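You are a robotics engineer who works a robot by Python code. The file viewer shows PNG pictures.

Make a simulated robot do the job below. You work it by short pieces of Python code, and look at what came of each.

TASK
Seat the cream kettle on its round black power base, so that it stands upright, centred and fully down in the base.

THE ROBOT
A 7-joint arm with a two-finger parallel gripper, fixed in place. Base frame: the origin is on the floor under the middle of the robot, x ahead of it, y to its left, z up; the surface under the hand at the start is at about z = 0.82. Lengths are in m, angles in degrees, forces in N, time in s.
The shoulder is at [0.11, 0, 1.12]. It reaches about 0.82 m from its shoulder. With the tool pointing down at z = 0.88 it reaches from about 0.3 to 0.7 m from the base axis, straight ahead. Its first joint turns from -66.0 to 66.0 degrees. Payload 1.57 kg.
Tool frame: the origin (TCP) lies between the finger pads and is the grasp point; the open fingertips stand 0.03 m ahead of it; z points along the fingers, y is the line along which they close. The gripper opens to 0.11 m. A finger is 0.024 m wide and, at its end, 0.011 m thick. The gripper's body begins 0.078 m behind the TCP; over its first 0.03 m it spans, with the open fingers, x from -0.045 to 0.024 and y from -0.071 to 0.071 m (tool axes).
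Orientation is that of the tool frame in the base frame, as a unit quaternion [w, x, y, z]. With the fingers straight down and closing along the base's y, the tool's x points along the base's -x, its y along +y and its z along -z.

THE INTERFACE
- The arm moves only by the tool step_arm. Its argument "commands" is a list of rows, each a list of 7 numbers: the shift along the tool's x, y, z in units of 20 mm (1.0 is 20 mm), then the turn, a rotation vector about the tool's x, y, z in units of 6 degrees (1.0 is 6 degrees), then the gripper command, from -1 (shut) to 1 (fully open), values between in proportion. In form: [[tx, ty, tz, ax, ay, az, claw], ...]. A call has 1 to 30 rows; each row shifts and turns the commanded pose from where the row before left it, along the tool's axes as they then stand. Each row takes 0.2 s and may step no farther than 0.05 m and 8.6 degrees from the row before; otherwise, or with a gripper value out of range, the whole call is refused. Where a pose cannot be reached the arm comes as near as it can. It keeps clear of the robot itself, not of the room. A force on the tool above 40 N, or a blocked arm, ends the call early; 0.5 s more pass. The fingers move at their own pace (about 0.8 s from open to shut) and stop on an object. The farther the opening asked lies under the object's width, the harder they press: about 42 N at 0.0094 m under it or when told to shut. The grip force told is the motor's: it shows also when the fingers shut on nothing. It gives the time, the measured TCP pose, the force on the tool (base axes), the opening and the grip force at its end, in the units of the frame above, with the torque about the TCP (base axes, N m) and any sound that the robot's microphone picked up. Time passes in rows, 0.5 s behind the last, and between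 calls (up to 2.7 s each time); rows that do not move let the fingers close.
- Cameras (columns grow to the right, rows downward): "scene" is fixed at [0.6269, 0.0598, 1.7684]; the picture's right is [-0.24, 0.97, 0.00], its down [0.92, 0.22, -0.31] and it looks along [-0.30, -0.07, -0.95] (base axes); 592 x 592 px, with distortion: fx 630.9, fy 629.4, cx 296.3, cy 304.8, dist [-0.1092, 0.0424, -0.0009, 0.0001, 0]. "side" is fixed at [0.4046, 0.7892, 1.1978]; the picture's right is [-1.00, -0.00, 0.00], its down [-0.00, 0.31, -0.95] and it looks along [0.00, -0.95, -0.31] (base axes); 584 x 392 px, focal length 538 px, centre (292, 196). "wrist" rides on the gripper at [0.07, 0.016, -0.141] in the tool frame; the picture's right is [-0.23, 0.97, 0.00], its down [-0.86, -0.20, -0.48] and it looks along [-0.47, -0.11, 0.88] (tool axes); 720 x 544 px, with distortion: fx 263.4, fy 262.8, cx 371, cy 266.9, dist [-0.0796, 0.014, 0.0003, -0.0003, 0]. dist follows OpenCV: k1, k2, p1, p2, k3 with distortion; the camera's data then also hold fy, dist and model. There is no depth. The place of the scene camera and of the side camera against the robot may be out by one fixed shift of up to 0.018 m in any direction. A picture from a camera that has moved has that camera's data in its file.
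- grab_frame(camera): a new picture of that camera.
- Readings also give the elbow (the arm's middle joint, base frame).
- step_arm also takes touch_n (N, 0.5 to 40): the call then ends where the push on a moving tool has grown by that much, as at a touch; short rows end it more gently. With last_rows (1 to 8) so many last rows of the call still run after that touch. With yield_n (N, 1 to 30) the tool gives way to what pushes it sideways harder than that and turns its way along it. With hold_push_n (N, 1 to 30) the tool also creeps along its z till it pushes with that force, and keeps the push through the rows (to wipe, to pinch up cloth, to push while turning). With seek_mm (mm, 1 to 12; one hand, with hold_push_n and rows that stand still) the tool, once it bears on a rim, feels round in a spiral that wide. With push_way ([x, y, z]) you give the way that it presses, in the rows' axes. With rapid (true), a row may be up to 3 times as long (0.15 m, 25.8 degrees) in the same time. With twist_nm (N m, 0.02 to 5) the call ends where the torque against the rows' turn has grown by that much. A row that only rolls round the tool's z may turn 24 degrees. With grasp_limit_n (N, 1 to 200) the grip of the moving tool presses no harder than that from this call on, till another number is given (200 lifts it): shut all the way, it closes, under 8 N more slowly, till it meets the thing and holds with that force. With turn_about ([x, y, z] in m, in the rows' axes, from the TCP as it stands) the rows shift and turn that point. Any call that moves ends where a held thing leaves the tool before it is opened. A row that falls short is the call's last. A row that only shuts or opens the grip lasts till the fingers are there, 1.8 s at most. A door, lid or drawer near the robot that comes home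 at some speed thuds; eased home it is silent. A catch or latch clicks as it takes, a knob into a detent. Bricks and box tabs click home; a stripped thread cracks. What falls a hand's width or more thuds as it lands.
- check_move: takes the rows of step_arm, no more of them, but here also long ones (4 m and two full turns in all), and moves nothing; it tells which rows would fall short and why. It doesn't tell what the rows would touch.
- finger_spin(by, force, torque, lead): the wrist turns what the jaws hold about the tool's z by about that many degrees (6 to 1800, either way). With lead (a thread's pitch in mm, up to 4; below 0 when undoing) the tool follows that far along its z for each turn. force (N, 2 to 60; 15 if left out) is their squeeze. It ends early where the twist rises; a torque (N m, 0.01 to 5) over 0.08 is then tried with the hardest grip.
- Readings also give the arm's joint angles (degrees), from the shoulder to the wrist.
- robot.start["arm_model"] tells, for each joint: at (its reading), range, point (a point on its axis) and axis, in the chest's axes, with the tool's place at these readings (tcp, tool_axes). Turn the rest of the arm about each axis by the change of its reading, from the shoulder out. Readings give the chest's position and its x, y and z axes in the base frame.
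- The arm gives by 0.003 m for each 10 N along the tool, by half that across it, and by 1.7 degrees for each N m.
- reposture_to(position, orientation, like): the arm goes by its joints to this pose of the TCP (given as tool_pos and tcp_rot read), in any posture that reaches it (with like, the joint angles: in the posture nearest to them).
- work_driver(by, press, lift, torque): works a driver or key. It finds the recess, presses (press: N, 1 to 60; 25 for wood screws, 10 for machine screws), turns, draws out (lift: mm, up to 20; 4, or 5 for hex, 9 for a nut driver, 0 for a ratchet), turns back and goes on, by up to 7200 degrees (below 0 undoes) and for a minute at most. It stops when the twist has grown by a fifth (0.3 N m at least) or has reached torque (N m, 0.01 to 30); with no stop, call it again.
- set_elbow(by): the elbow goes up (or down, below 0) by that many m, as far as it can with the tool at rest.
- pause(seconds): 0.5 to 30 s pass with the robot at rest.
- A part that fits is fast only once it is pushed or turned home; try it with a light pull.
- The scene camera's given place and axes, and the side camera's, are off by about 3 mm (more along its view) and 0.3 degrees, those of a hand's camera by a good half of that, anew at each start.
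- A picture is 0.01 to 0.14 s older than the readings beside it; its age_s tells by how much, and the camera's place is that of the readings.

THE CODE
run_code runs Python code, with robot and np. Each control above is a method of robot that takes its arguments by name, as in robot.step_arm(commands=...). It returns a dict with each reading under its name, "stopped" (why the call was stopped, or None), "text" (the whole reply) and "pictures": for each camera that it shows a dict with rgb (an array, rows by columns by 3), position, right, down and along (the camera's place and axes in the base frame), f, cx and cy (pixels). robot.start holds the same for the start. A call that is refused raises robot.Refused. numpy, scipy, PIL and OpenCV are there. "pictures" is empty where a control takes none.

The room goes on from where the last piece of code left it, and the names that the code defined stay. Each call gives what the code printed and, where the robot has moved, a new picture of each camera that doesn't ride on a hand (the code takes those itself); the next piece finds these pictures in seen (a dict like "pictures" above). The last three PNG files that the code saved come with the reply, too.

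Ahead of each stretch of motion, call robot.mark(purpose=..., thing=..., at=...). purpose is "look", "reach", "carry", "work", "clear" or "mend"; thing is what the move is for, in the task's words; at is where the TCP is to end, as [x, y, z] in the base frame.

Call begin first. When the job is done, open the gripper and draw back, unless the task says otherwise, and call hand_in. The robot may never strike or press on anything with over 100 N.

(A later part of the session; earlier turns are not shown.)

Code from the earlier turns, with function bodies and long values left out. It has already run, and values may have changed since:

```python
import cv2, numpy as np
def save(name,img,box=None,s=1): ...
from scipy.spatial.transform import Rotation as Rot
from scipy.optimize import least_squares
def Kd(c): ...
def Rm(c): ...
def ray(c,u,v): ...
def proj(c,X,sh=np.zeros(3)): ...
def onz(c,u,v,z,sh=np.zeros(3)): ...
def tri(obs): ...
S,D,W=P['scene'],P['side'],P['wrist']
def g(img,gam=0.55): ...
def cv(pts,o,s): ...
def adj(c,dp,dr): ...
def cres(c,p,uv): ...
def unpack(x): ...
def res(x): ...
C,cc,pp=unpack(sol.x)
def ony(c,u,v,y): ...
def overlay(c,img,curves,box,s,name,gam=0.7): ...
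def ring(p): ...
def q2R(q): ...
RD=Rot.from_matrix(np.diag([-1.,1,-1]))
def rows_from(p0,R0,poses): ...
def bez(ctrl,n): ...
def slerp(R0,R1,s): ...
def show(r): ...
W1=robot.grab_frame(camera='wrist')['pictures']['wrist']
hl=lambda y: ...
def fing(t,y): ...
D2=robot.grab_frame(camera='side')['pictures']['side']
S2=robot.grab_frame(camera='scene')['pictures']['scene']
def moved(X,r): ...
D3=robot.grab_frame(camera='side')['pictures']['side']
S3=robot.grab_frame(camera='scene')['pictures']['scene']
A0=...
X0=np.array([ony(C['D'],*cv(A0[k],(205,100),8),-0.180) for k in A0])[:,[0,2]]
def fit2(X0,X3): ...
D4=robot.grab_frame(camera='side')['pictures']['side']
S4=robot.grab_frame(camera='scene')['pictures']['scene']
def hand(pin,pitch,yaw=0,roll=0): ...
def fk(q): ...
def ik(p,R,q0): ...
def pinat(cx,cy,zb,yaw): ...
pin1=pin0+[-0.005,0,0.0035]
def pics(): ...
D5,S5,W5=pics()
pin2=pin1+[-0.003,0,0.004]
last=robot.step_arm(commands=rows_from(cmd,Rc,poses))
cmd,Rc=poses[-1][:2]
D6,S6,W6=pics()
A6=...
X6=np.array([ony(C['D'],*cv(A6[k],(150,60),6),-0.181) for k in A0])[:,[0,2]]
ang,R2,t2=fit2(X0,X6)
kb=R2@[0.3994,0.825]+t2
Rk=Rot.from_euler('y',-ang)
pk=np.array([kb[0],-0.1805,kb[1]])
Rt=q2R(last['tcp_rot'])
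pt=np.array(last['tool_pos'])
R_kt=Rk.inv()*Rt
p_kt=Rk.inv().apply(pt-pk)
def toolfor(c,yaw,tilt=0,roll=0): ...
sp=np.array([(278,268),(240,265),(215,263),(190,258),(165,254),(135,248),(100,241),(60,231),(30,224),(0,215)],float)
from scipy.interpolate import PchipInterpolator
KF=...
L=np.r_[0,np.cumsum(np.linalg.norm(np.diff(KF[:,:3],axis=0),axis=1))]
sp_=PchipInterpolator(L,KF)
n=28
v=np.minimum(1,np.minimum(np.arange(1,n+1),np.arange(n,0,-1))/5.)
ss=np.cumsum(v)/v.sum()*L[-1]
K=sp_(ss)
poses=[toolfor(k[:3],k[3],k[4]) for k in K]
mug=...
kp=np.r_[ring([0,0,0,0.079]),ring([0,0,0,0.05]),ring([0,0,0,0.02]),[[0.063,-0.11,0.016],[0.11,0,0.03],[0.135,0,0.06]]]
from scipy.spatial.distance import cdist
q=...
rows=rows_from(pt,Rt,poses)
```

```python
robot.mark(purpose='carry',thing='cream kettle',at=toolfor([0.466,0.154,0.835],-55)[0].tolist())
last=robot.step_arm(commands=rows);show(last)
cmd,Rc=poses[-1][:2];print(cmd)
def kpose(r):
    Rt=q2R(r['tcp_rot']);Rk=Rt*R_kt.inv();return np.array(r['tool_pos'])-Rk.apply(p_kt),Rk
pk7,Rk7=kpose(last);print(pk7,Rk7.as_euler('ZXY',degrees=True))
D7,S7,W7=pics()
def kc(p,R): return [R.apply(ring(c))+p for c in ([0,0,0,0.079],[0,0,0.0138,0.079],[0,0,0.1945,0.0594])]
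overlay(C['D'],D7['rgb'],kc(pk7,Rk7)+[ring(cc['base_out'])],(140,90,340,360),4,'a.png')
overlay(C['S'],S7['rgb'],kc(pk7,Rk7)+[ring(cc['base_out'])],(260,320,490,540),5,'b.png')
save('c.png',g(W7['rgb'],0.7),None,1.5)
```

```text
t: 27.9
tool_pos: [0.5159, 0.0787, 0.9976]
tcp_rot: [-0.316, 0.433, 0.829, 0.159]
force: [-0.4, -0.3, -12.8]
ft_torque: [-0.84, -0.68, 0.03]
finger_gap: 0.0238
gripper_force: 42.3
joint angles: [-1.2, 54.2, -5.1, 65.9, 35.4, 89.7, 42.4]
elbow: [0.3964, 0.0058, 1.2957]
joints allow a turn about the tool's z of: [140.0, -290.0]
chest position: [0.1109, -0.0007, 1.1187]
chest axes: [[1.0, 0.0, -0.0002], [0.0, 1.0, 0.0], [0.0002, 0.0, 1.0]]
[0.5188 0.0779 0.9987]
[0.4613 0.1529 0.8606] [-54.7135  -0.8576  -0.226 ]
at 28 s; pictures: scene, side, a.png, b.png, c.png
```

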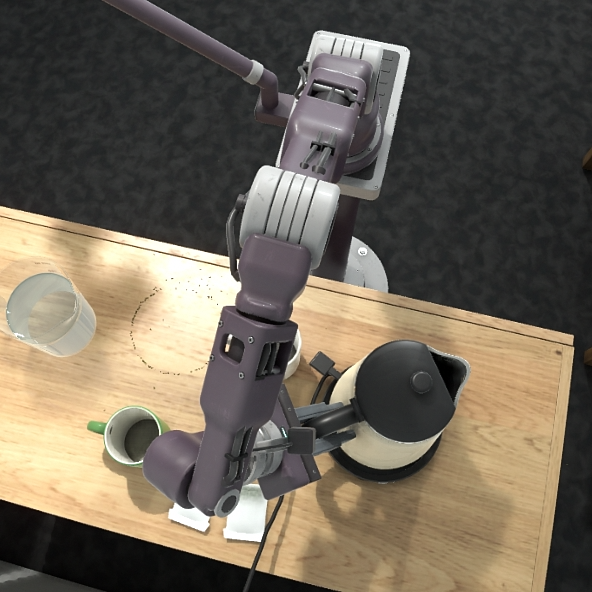

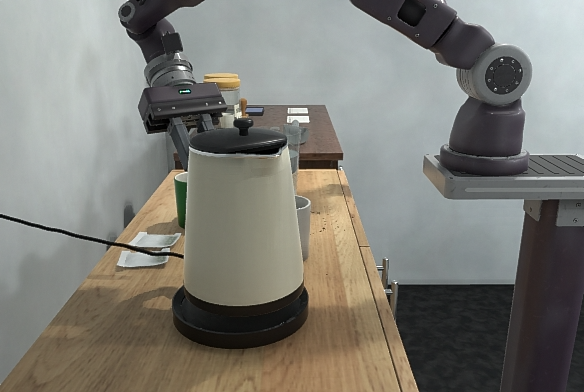

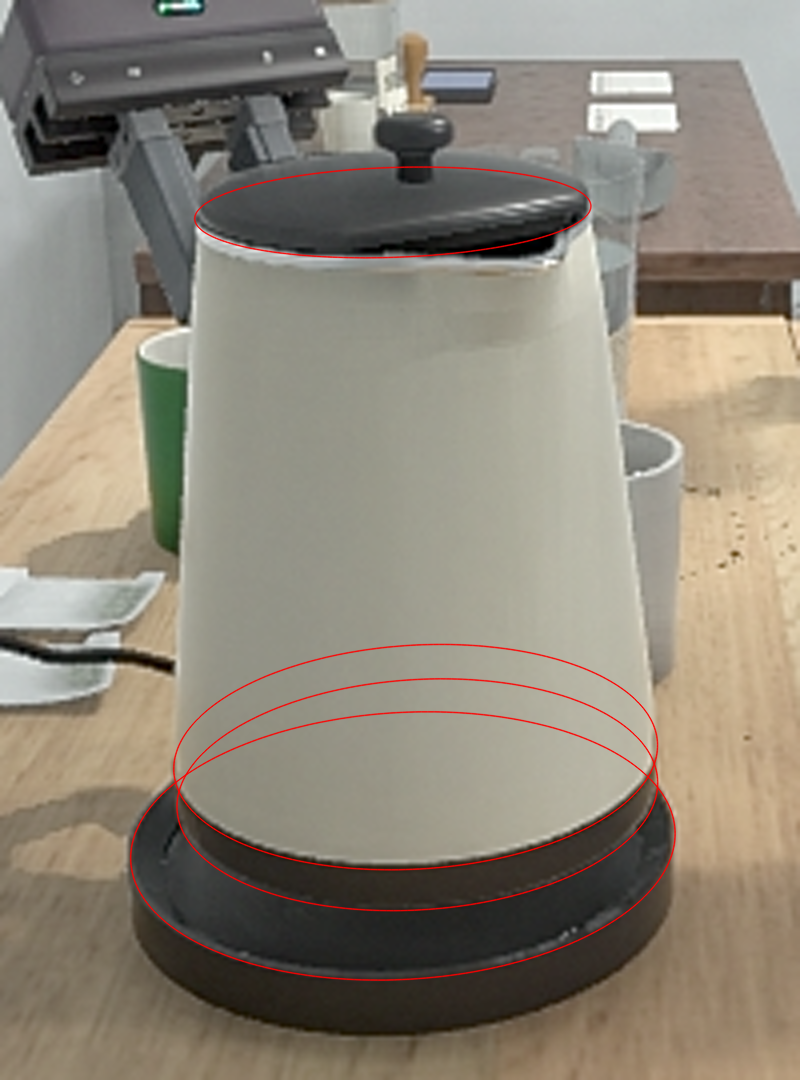

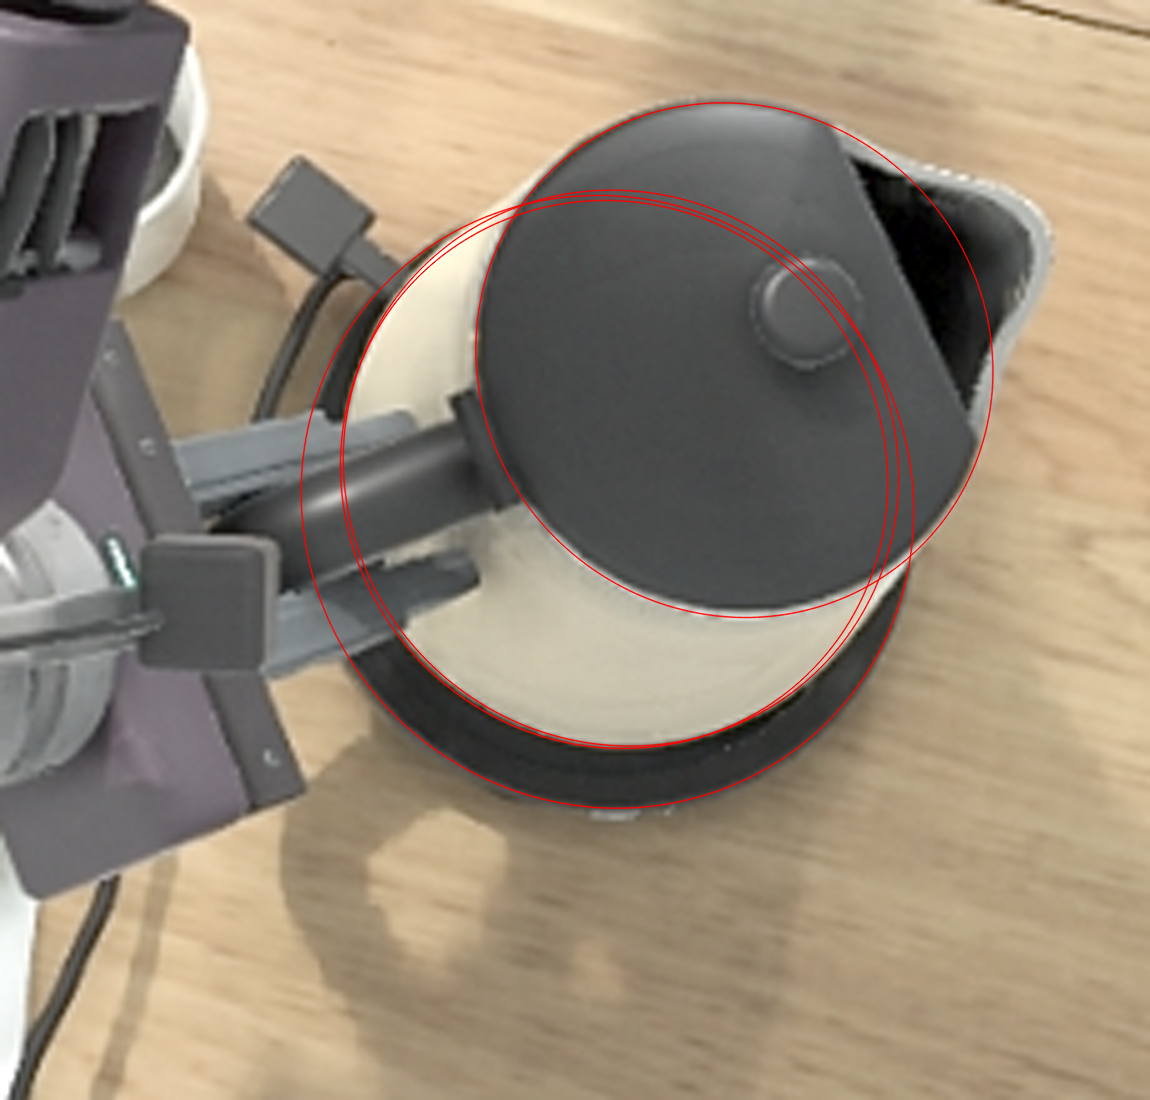

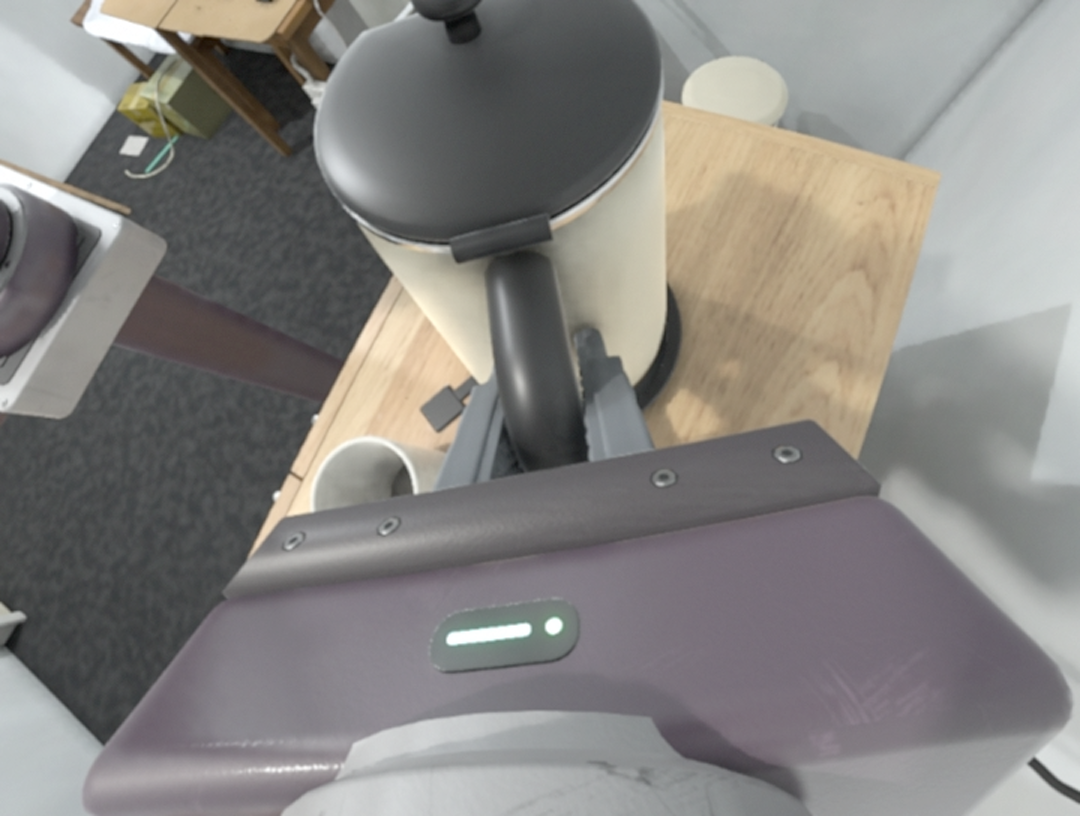

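```python
from scipy.ndimage import map_coordinates,gaussian_filter
def edges(c,img,X,ctr,sign,w=3):
    gr=gaussian_filter(img.astype(float).mean(2),0.6);q=proj(c,X);out=[]
    t=np.gradient(q,axis=0);nrm=np.c_[t[:,1],-t[:,0]];nrm/=np.linalg.norm(nrm,axis=1)[:,None]
    nrm*=np.sign(((q-proj(c,np.array(ctr,float)))*nrm).sum(1))[:,None]
    s=np.linspace(-w,w,61)
    for a,b in zip(q,nrm):
        pp_=a+s[:,None]*b;v=map_coordinates(gr,[pp_[:,1],pp_[:,0]],order=3);d=sign*np.gradient(v);out.append(pp_[np.argmax(d)])
    return np.array(out)
def arc(c,a0,a1,n=25):
    t=np.radians(np.linspace(a0,a1,n));return np.c_[c[0]+c[3]*np.cos(t),c[1]+c[3]*np.sin(t),np.full(n,c[2])]
def dist2(c,X,uv):
    q=proj(c,X); a=q[:-1];b=q[1:];m=(a+b)/2
    i=np.argmin(((uv[:,None]-m[None])**2).sum(2),1);t=b[i]-a[i]; t/=np.linalg.norm(t,axis=1)[:,None]
    d=uv-a[i]; return d[:,0]*t[:,1]-d[:,1]*t[:,0]
def fitk(Dp,Sp,p,R):
    band=[0,0,0.0138,0.079];lid=[0,0,0.1945,0.0594]
    Rz=R*Rot.from_euler('z',55,degrees=True);T=lambda X:Rz.apply(X)+p
    ob=[('D',0,edges(C['D'],Dp['rgb'],T(arc(band,25,165)),T(band[:3]),-1)),
        ('S',0,edges(C['S'],Sp['rgb'],T(arc(band,-32,55)),T(band[:3]),-1)),
        ('S',0,edges(C['S'],Sp['rgb'],T(arc(band,-128,-90,12)),T(band[:3]),-1)),
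        ('S',1,edges(C['S'],Sp['rgb'],T(arc(lid,-35,50)),T(lid[:3]),1)),
        ('S',1,edges(C['S'],Sp['rgb'],T(arc(lid,-180,-80)),T(lid[:3]),1))]
    def f(x):
        return np.concatenate([dist2(C[n],Rz.apply(ring([0,0,0,x[3] if k==0 else x[6]]))+(x[:3] if k==0 else [x[4],x[5],x[2]+0.1807]),uv) for n,k,uv in ob])
    s=least_squares(f,[*T(band[:3]),0.079,*T(lid[:3])[:2],0.0594],loss='soft_l1',f_scale=0.3,x_scale=0.001);return s.x,np.std(s.fun)
print(fitk(D7,S7,pk7,Rk7))
def fitb(Dp,Sp,a=(-60,200)):
    b=cc['base_out'];bb=cc['base_bot']
    e1=edges(C['S'],Sp['rgb'],arc(b,*a,50),b[:3],1);e2=edges(C['D'],Dp['rgb'],arc(bb,15,175),bb[:3],1)
    def f(x): return np.r_[dist2(C['S'],ring([x[0],x[1],x[2]+0.0184,x[3]]),e1),dist2(C['D'],ring(x),e2)]
    s=least_squares(f,bb,loss='soft_l1',f_scale=0.3,x_scale=0.001);return s.x,np.std(s.fun)
print(fitb(D,S))
print('switch',tri([(C['S'],*cv((311,217),(260,320),5)),(W7,*cv((442,409),(0,0),1.5))]))
```

```text
(array([0.4616, 0.1529, 0.8761, 0.0791, 0.4626, 0.1547, 0.0591]), np.float64(0.15686435048642156))
(array([0.4674, 0.154 , 0.8249, 0.0907]), np.float64(0.3793474266753646))
switch (array([0.4142, 0.0501, 0.8798]), [array([-1. , -0.2]), array([ 0.5, -1.2])])
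at 28 s; pictures: none, as the robot has not moved
```

```python
p0=np.array(last['tool_pos']);R0=q2R(last['tcp_rot'])
b0=np.array([0.4615,0.1528,0.8623]);dxy=np.array([0.4667,0.1541])-b0[:2]
rv=np.radians([0.6,-0.45,0])
poses=[]
for f_,z in [(0.3,0.860),(0.7,0.856),(1,0.852),(1,0.848),(1,0.845),(1,0.842),(1,0.840),(1,0.838),(1,0.836),(1,0.834),(1,0.832),(1,0.830),(1,0.828)]:
    dR=Rot.from_rotvec(rv*f_);b=np.r_[b0[:2]+dxy*f_,z]
    poses.append((b+dR.apply(p0-b0),dR*R0,-1))
robot.mark(purpose='carry',thing='cream kettle',at=poses[8][0].tolist())
last=robot.step_arm(commands=rows_from(p0,R0,poses),touch_n=15);show(last)
pk8,Rk8=kpose(last);print(pk8,Rk8.as_euler('ZXY',degrees=True))
D8,S8,W8=pics()
print(fitk(D8,S8,pk8,Rk8),fitb(D8,S8,(-35,60)))
save('a.png',g(D8['rgb']),(160,255,320,360),7)
overlay(C['S'],S8['rgb'],[ring(cc['base_out'])],(260,320,490,540),5,'b.png')
save('c.png',g(W8['rgb'],0.7),None,1.5)
```

```text
t: 30.4
tool_pos: [0.5231, 0.0786, 0.9776]
tcp_rot: [-0.32, 0.428, 0.828, 0.169]
force: [-0.5, -0.1, -10.1]
ft_torque: [-0.81, -0.42, -0.02]
finger_gap: 0.0238
gripper_force: 42.2
joint angles: [-0.3, 57.3, -4.3, 64.6, 35.9, 88.4, 40.9]
elbow: [0.4067, -0.0013, 1.2774]
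joints allow a turn about the tool's z of: [140.0, -290.0]
chest position: [0.1108, -0.0007, 1.1187]
chest axes: [[1.0, 0.0, -0.0001], [0.0, 1.0, 0.0], [0.0001, 0.0, 1.0]]
stopped in row 10: the force on the tool changed by as much as was asked; the commanded pose now lies on the row's line, as far along as the tool got
[0.4688 0.1559 0.8422] [-54.5704   0.062    0.7744]
(array([0.4672, 0.1562, 0.8565, 0.0792, 0.4676, 0.154 , 0.0591]), np.float64(0.1548163781714079)) (array([0.4665, 0.1547, 0.824 , 0.0891]), np.float64(0.32706231430233623))
at 30 s; pictures: scene, side, a.png, b.png, c.png
```

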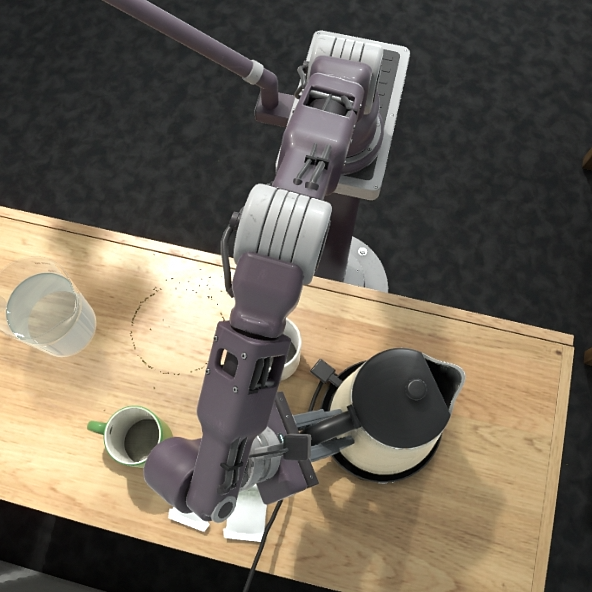

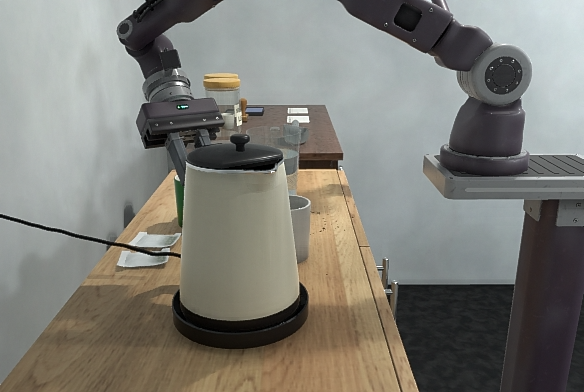

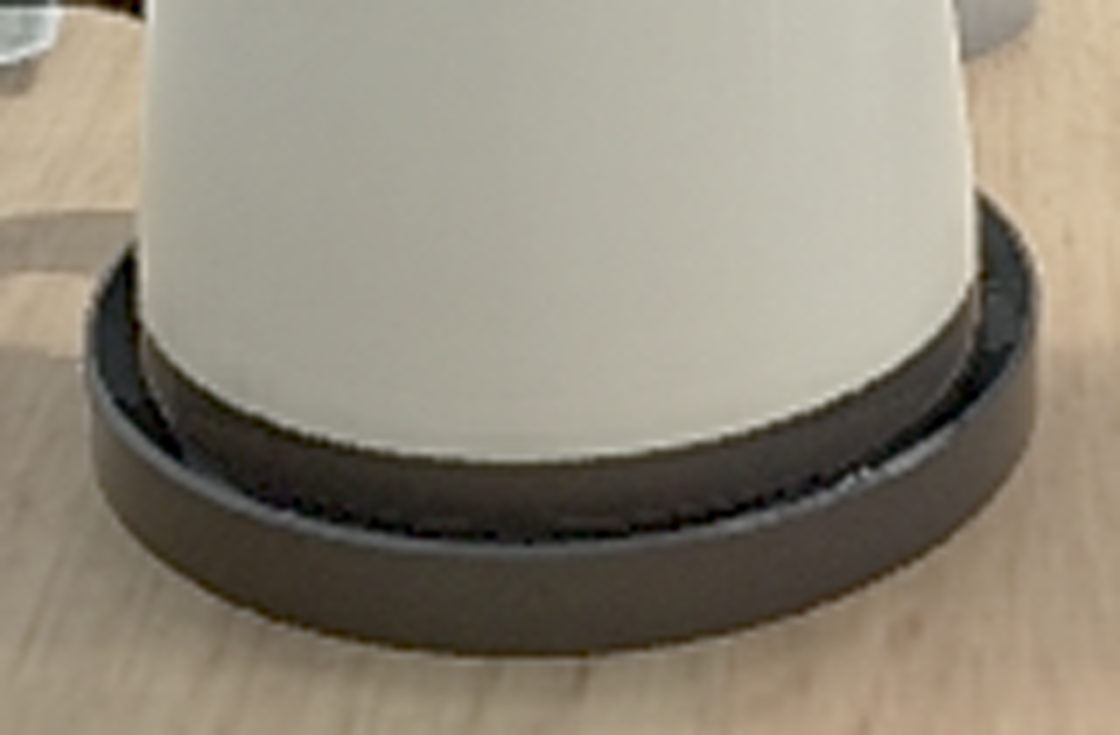

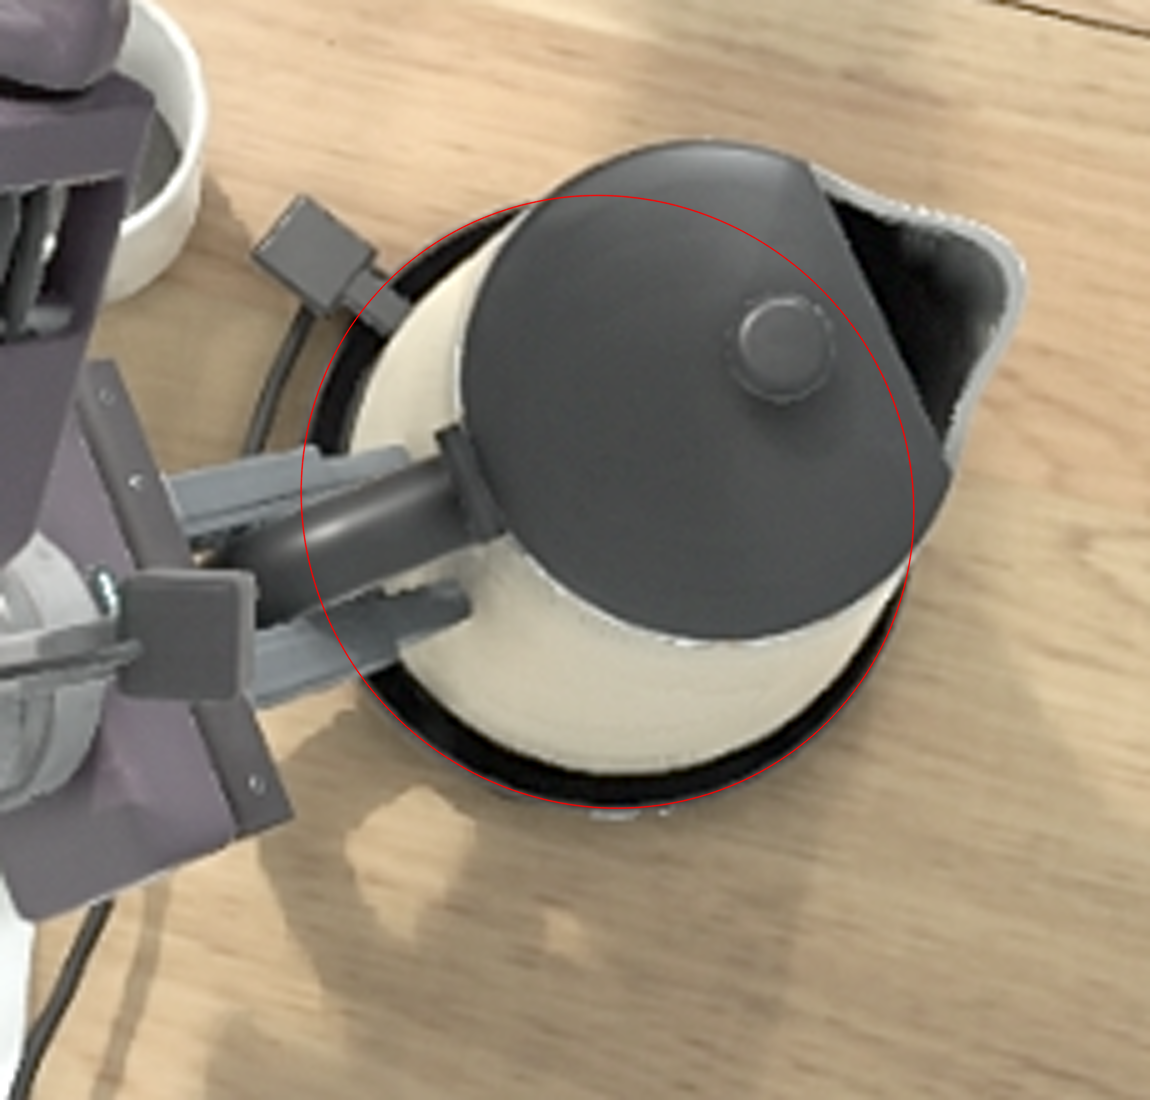

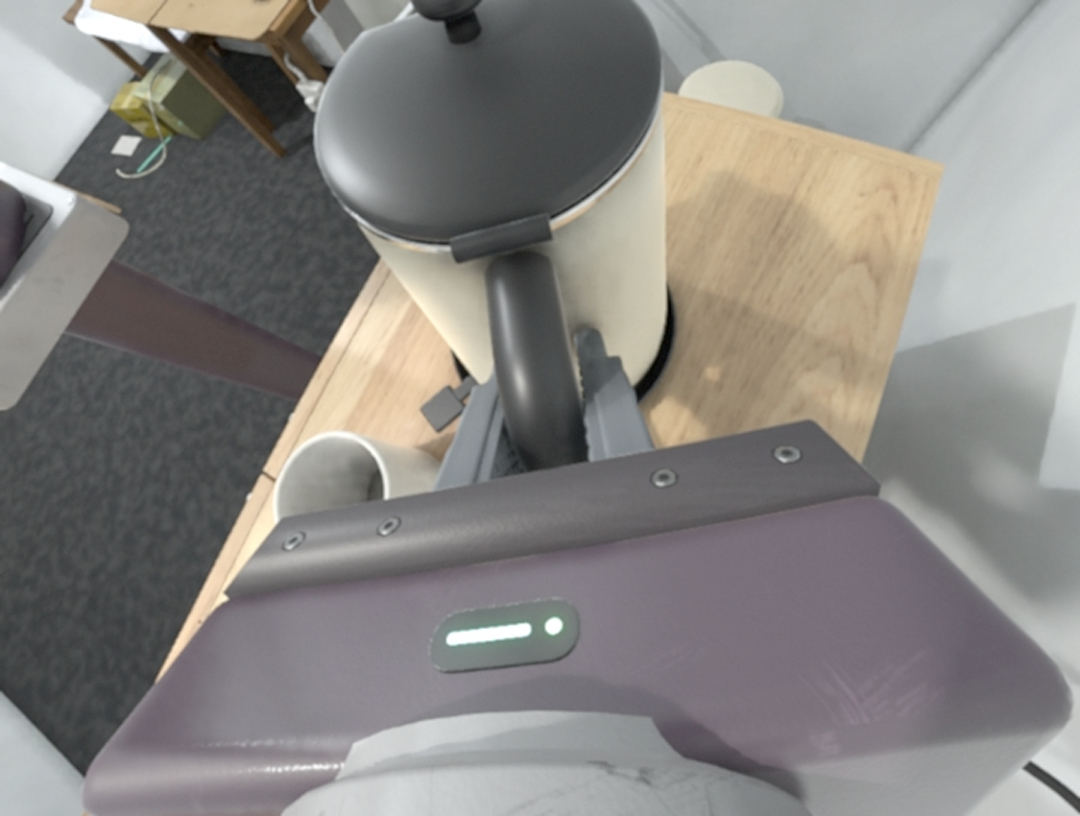

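```python
# average still frames for less grain
def avg(cam,n=8): return np.mean([robot.grab_frame(camera=cam)['pictures'][cam]['rgb'] for _ in range(n)],0)
Da=avg('side');D0=np.mean([x['rgb'] for x in (D,D2,D3,D4,D5,D6)],0);S0=np.mean([x['rgb'] for x in (S,S2,S3,S4,S5,S6)],0)
for u in [236,246]:
    print(u,'empty',[(v,int(D0[v,u-1:u+2].mean())) for v in list(range(264,281))+list(range(328,352))])
    print(u,'now',[(v,int(Da[v,u-1:u+2].mean())) for v in range(316,352)])
cb=[0.4668,0.1541]
e=edges(C['S'],S0,arc([*cb,0.84,0.0795],-50,40),[*cb,0.84],1,2)
print('inner r',np.round([np.hypot(*(onz(C['S'],*p,0.842)[:2]-cb)) for p in e],4))
e=edges(C['S'],S0,arc([*cb,0.846,0.09],-180,180,37),[*cb,0.84],1,2)
print('outer r',np.round([np.hypot(*(onz(C['S'],*p,0.846)[:2]-cb)) for p in e],4))
for nm,y in [('far in',cb[1]-0.080),('far out',cb[1]-0.090),('near out',cb[1]+0.090)]:
    print(nm,[(z,round(proj(C['D'],np.array([cb[0],y,z]))[0,1],1)) for z in [0.822,0.825,0.835,0.838,0.841,0.844,0.847,0.85]])
def st(im): return np.clip(255*(im/110.)**0.8,0,255).astype(np.uint8)
save('a.png',st(D0),(160,255,320,360),7);save('b.png',st(Da),(160,255,320,360),7);save('c.png',st(S0),(305,345,460,500),7)
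```

```text
236 empty [(264, 6), (265, 7), (266, 68), (267, 57), (268, 36), (269, 38), (270, 38), (271, 39), (272, 38), (273, 40), (274, 34), (275, 1), (276, 29), (277, 35), (278, 33), (279, 33), (280, 33), (328, 34), (329, 33), (330, 33), (331, 32), (332, 31), (333, 37), (334, 30), (335, 19), (336, 20), (337, 19), (338, 20), (339, 20), (340, 19), (341, 19), (342, 18), (343, 17), (344, 16), (345, 15), (346, 15), (347, 13), (348, 11), (349, 53), (350, 57), (351, 60)]
236 now [(316, 114), (317, 106), (318, 106), (319, 105), (320, 98), (321, 18), (322, 13), (323, 15), (324, 14), (325, 13), (326, 11), (327, 8), (328, 7), (329, 6), (330, 5), (331, 4), (332, 7), (333, 33), (334, 25), (335, 18), (336, 18), (337, 18), (338, 17), (339, 17), (340, 17), (341, 17), (342, 16), (343, 15), (344, 15), (345, 14), (346, 14), (347, 12), (348, 10), (349, 53), (350, 57), (351, 60)]
246 empty [(264, 23), (265, 2), (266, 5), (267, 56), (268, 35), (269, 34), (270, 35), (271, 35), (272, 35), (273, 40), (274, 9), (275, 2), (276, 44), (277, 35), (278, 34), (279, 33), (280, 33), (328, 35), (329, 35), (330, 35), (331, 35), (332, 40), (333, 43), (334, 19), (335, 21), (336, 21), (337, 20), (338, 20), (339, 20), (340, 20), (341, 19), (342, 18), (343, 17), (344, 17), (345, 16), (346, 14), (347, 11), (348, 27), (349, 60), (350, 61), (351, 68)]
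246 now [(316, 117), (317, 115), (318, 117), (319, 132), (320, 26), (321, 13), (322, 18), (323, 17), (324, 15), (325, 13), (326, 11), (327, 9), (328, 7), (329, 11), (330, 4), (331, 0), (332, 25), (333, 30), (334, 19), (335, 19), (336, 19), (337, 19), (338, 18), (339, 18), (340, 18), (341, 17), (342, 17), (343, 16), (344, 16), (345, 14), (346, 14), (347, 10), (348, 27), (349, 60), (350, 61), (351, 67)]
inner r [0.0802 0.0803 0.0804 0.0802 0.0803 0.0803 0.0803 0.0803 0.0802 0.0803
 0.0802 0.0802 0.0801 0.0799 0.0801 0.0802 0.08   0.08   0.08   0.0797
 0.0799 0.0799 0.0798 0.0796 0.0795]
outer r [0.0879 0.0882 0.0887 0.0901 0.0898 0.0901 0.0881 0.0885 0.0884 0.09
 0.0906 0.0916 0.0917 0.0921 0.0911 0.0913 0.091  0.0928 0.0914 0.0903
 0.0907 0.0913 0.0911 0.0906 0.0906 0.0904 0.0902 0.0899 0.0898 0.0898
 0.0897 0.0898 0.0897 0.0891 0.0894 0.088  0.0879]
far in [(0.822, np.float64(283.5)), (0.825, np.float64(281.7)), (0.835, np.float64(275.6)), (0.838, np.float64(273.8)), (0.841, np.float64(271.9)), (0.844, np.float64(270.1)), (0.847, np.float64(268.2)), (0.85, np.float64(266.4))]
far out [(0.822, np.float64(280.4)), (0.825, np.float64(278.6)), (0.835, np.float64(272.6)), (0.838, np.float64(270.8)), (0.841, np.float64(268.9)), (0.844, np.float64(267.1)), (0.847, np.float64(265.3)), (0.85, np.float64(263.5))]
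near out [(0.822, np.float64(350.4)), (0.825, np.float64(348.2)), (0.835, np.float64(340.9)), (0.838, np.float64(338.7)), (0.841, np.float64(336.5)), (0.844, np.float64(334.3)), (0.847, np.float64(332.1)), (0.85, np.float64(329.9))]
at 30 s; pictures: a.png, b.png, c.png
```

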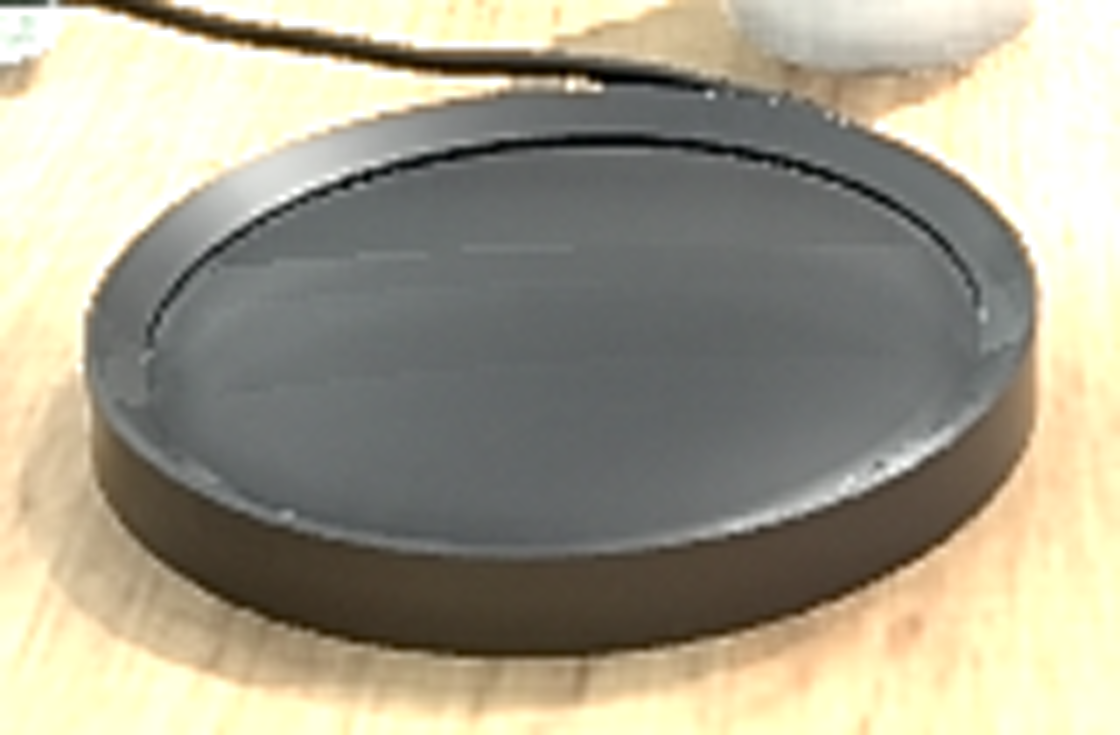

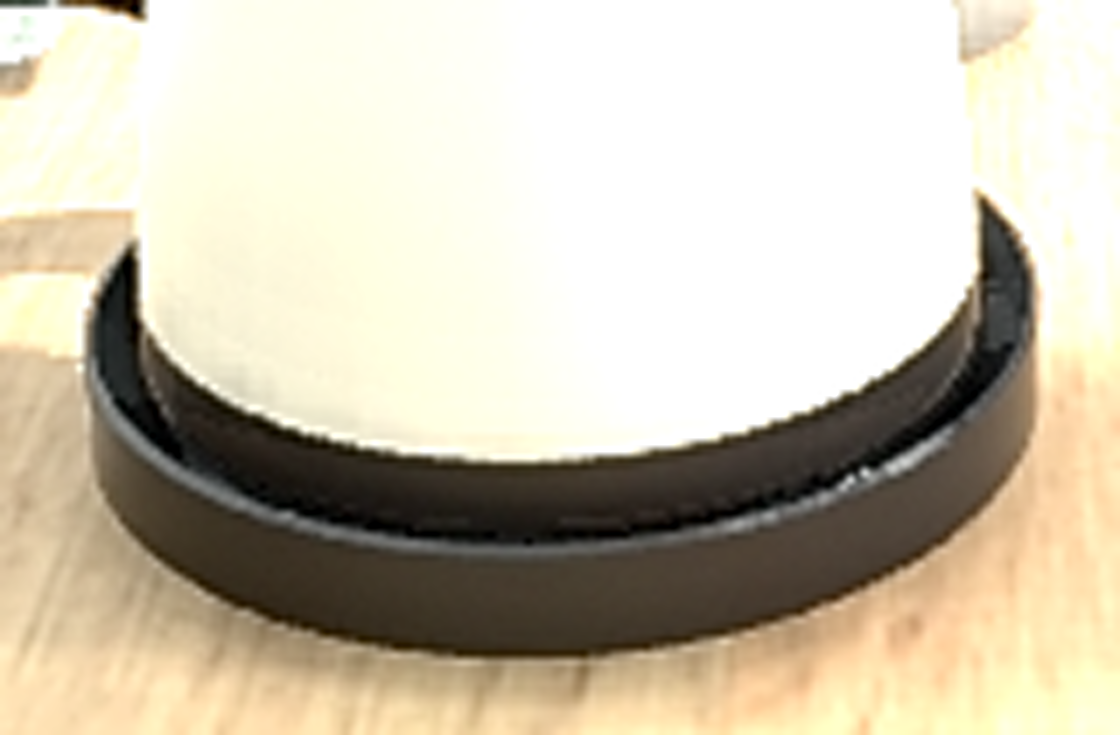

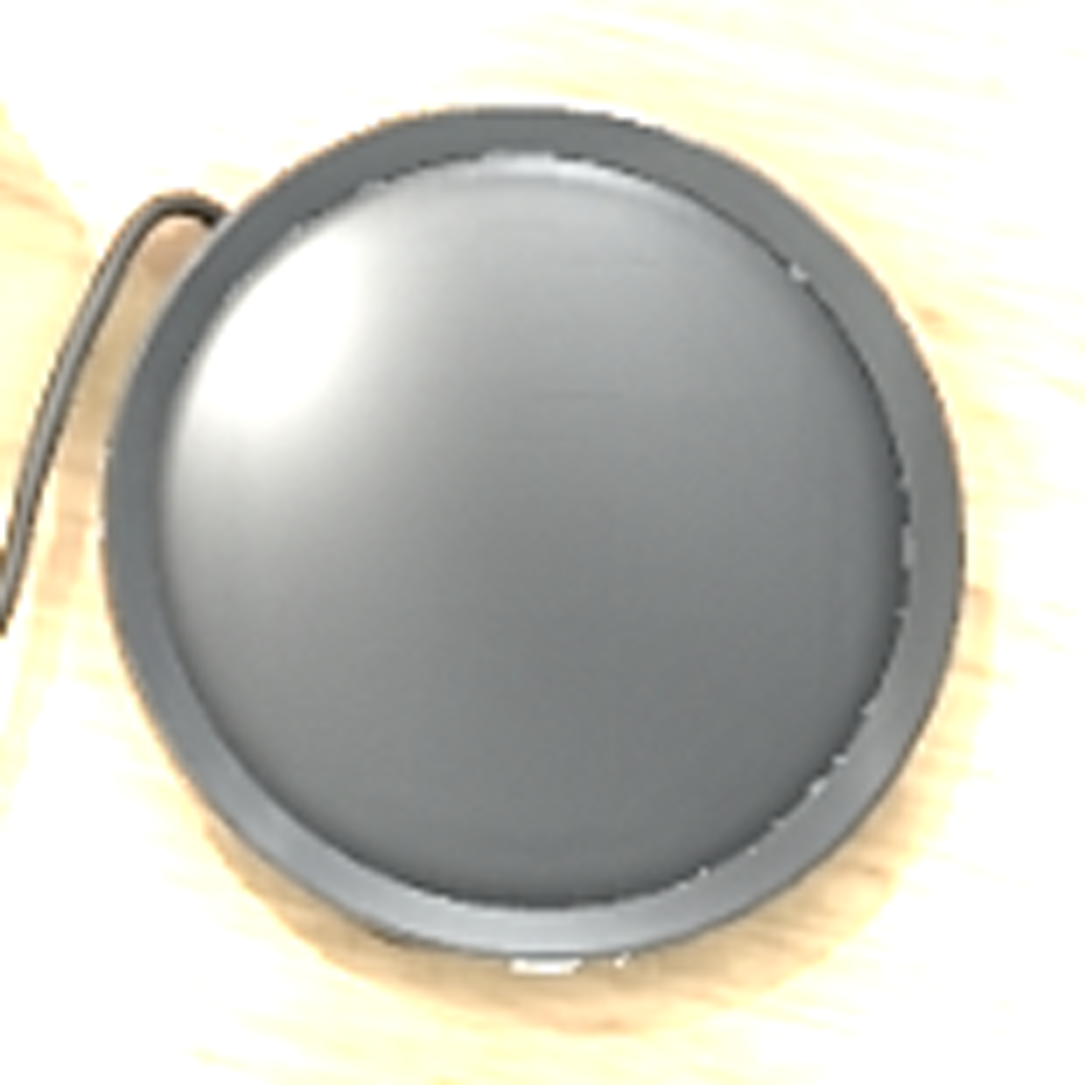

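```python
r=robot.grab_frame(camera='side');print(r.keys(),r['text'])
overlay(C['D'],st(D0),[ring([*cb,0.835,0.080]),ring([*cb,0.8445,0.090])],(160,255,320,360),7,'a.png',1)
overlay(C['D'],st(D0),[ring([*cb,0.841,0.080])],(160,255,320,360),7,'b.png',1)
overlay(C['D'],st(D7['rgb']),[],(160,255,320,360),7,'c.png',0.8)
```

```text
dict_keys(['stopped', 'text', 'taken', 'pictures']) taken
at 30 s; pictures: a.png, b.png, c.png
```

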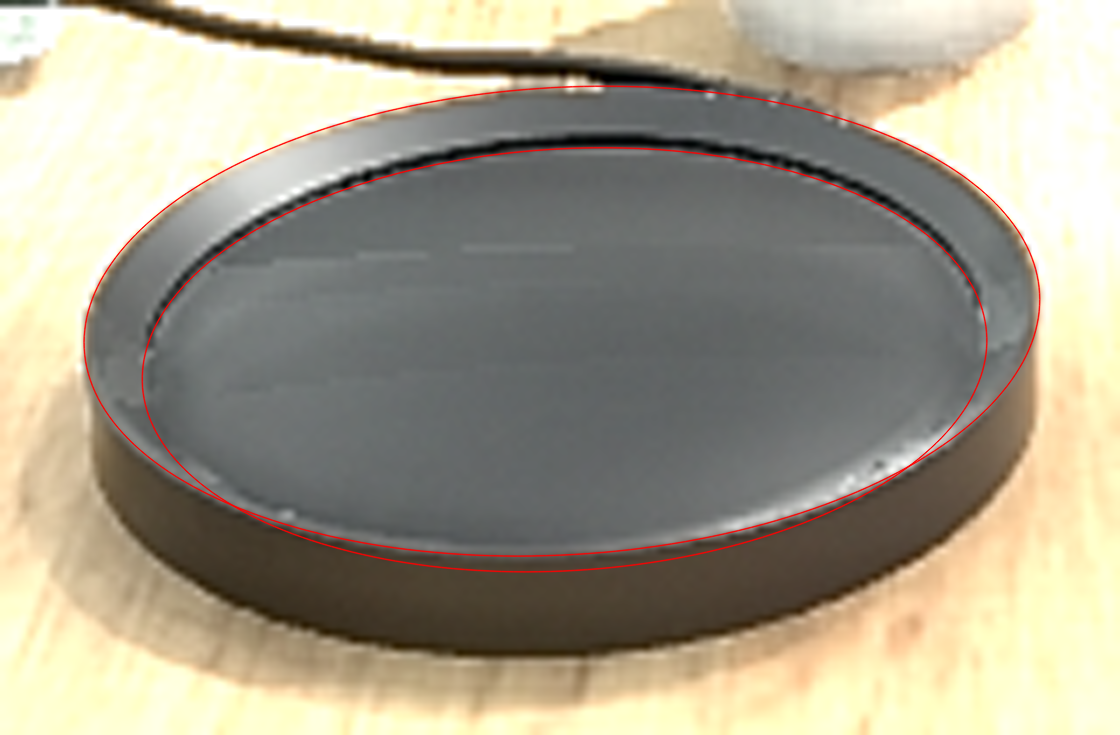

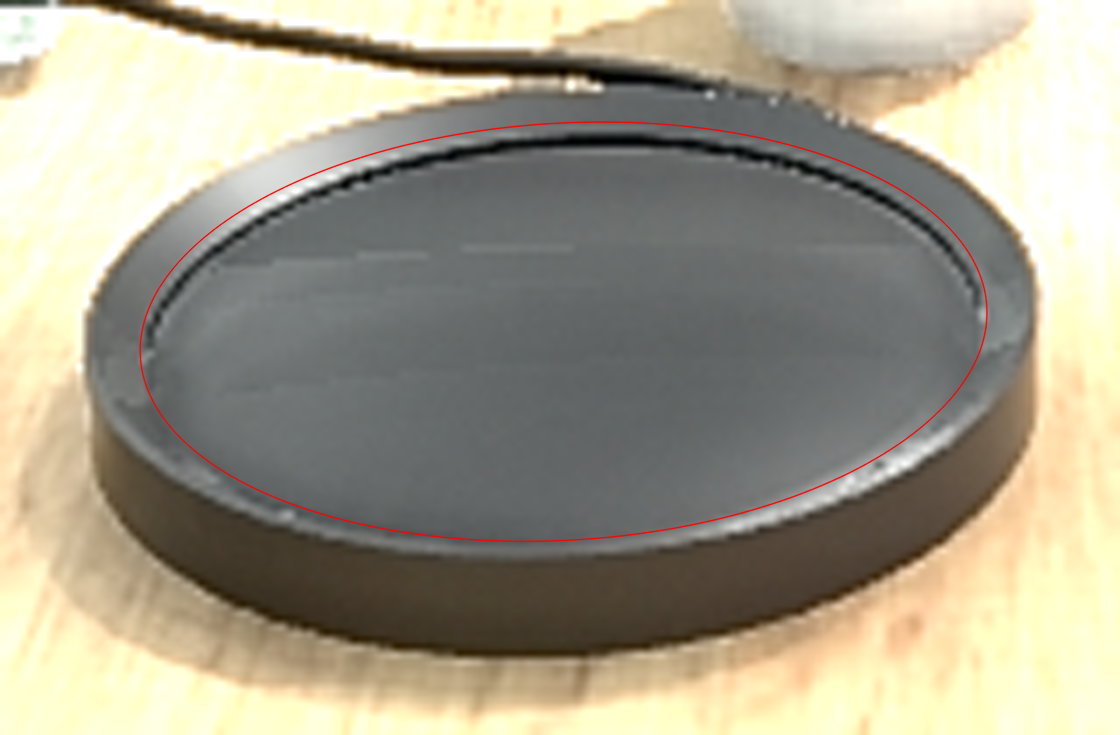

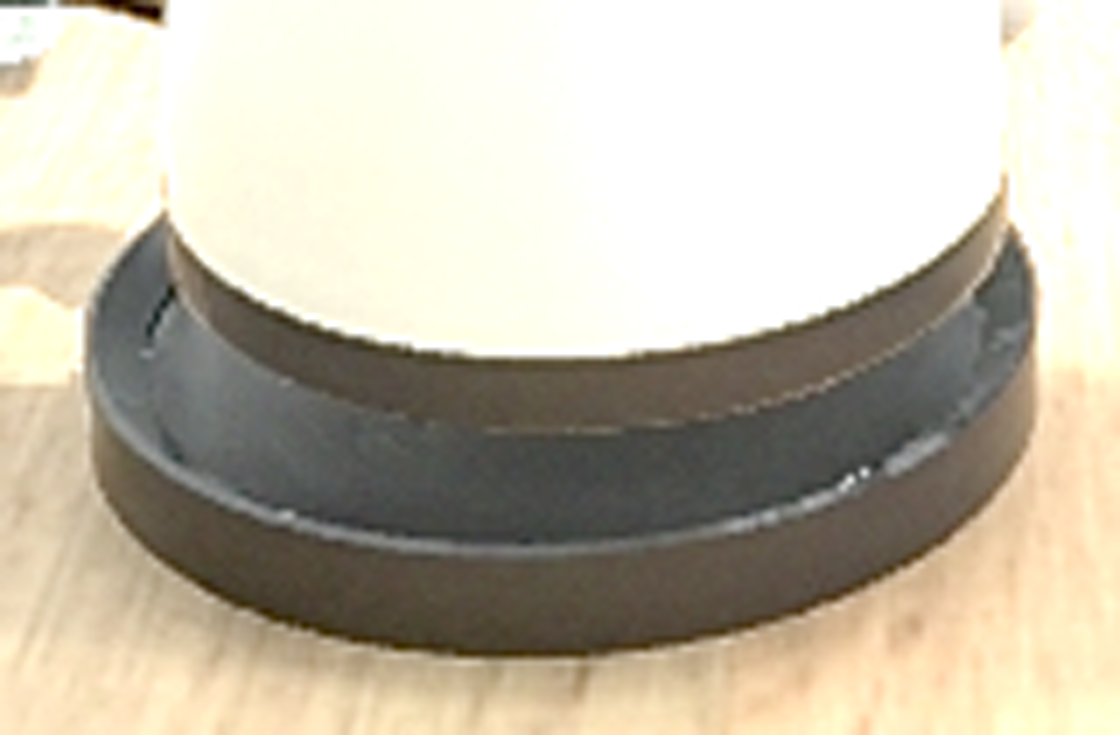

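```python
Fs=[];Ts=[]
for i in range(3):
    r=robot.pause(seconds=0.5);Fs.append(r['mean force']);Ts.append(r['ft_torque']);print(r['tool_pos'],r['tcp_rot'],r['mean force'],r['ft_torque'])
last=r
pk8,Rk8=kpose(last);print(pk8,Rk8.as_euler('ZXY',degrees=True))
D8,S8,W8=pics()
print(fitk(D8,S8,pk8,Rk8))
save('a.png',np.hstack([g(W7['rgb'],0.7)[210:310,260:350],g(W8['rgb'],0.7)[210:310,260:350]]),None,7)
save('b.png',np.hstack([g(x,0.6)[345:425,300:370] for x in (S0,S7['rgb'],S8['rgb'])]),None,7)
```

```text
[0.5227, 0.079, 0.9778] [-0.318, 0.429, 0.828, 0.169] [0.06, -0.01, -10.04] [-0.86, -0.5, 0.05]
[0.5226, 0.079, 0.9778] [-0.318, 0.429, 0.828, 0.169] [1.19, -0.35, -10.36] [-0.87, -0.52, 0.04]
[0.5226, 0.079, 0.9778] [-0.318, 0.429, 0.828, 0.169] [0.77, -0.61, -10.49] [-0.93, -0.51, 0.04]
[0.4689 0.1561 0.842 ] [-54.7038   0.123    0.5658]
(array([0.467 , 0.1563, 0.8562, 0.0791, 0.467 , 0.1545, 0.0591]), np.float64(0.16886435305096267))
at 32 s; pictures: scene, side, a.png, b.png
```

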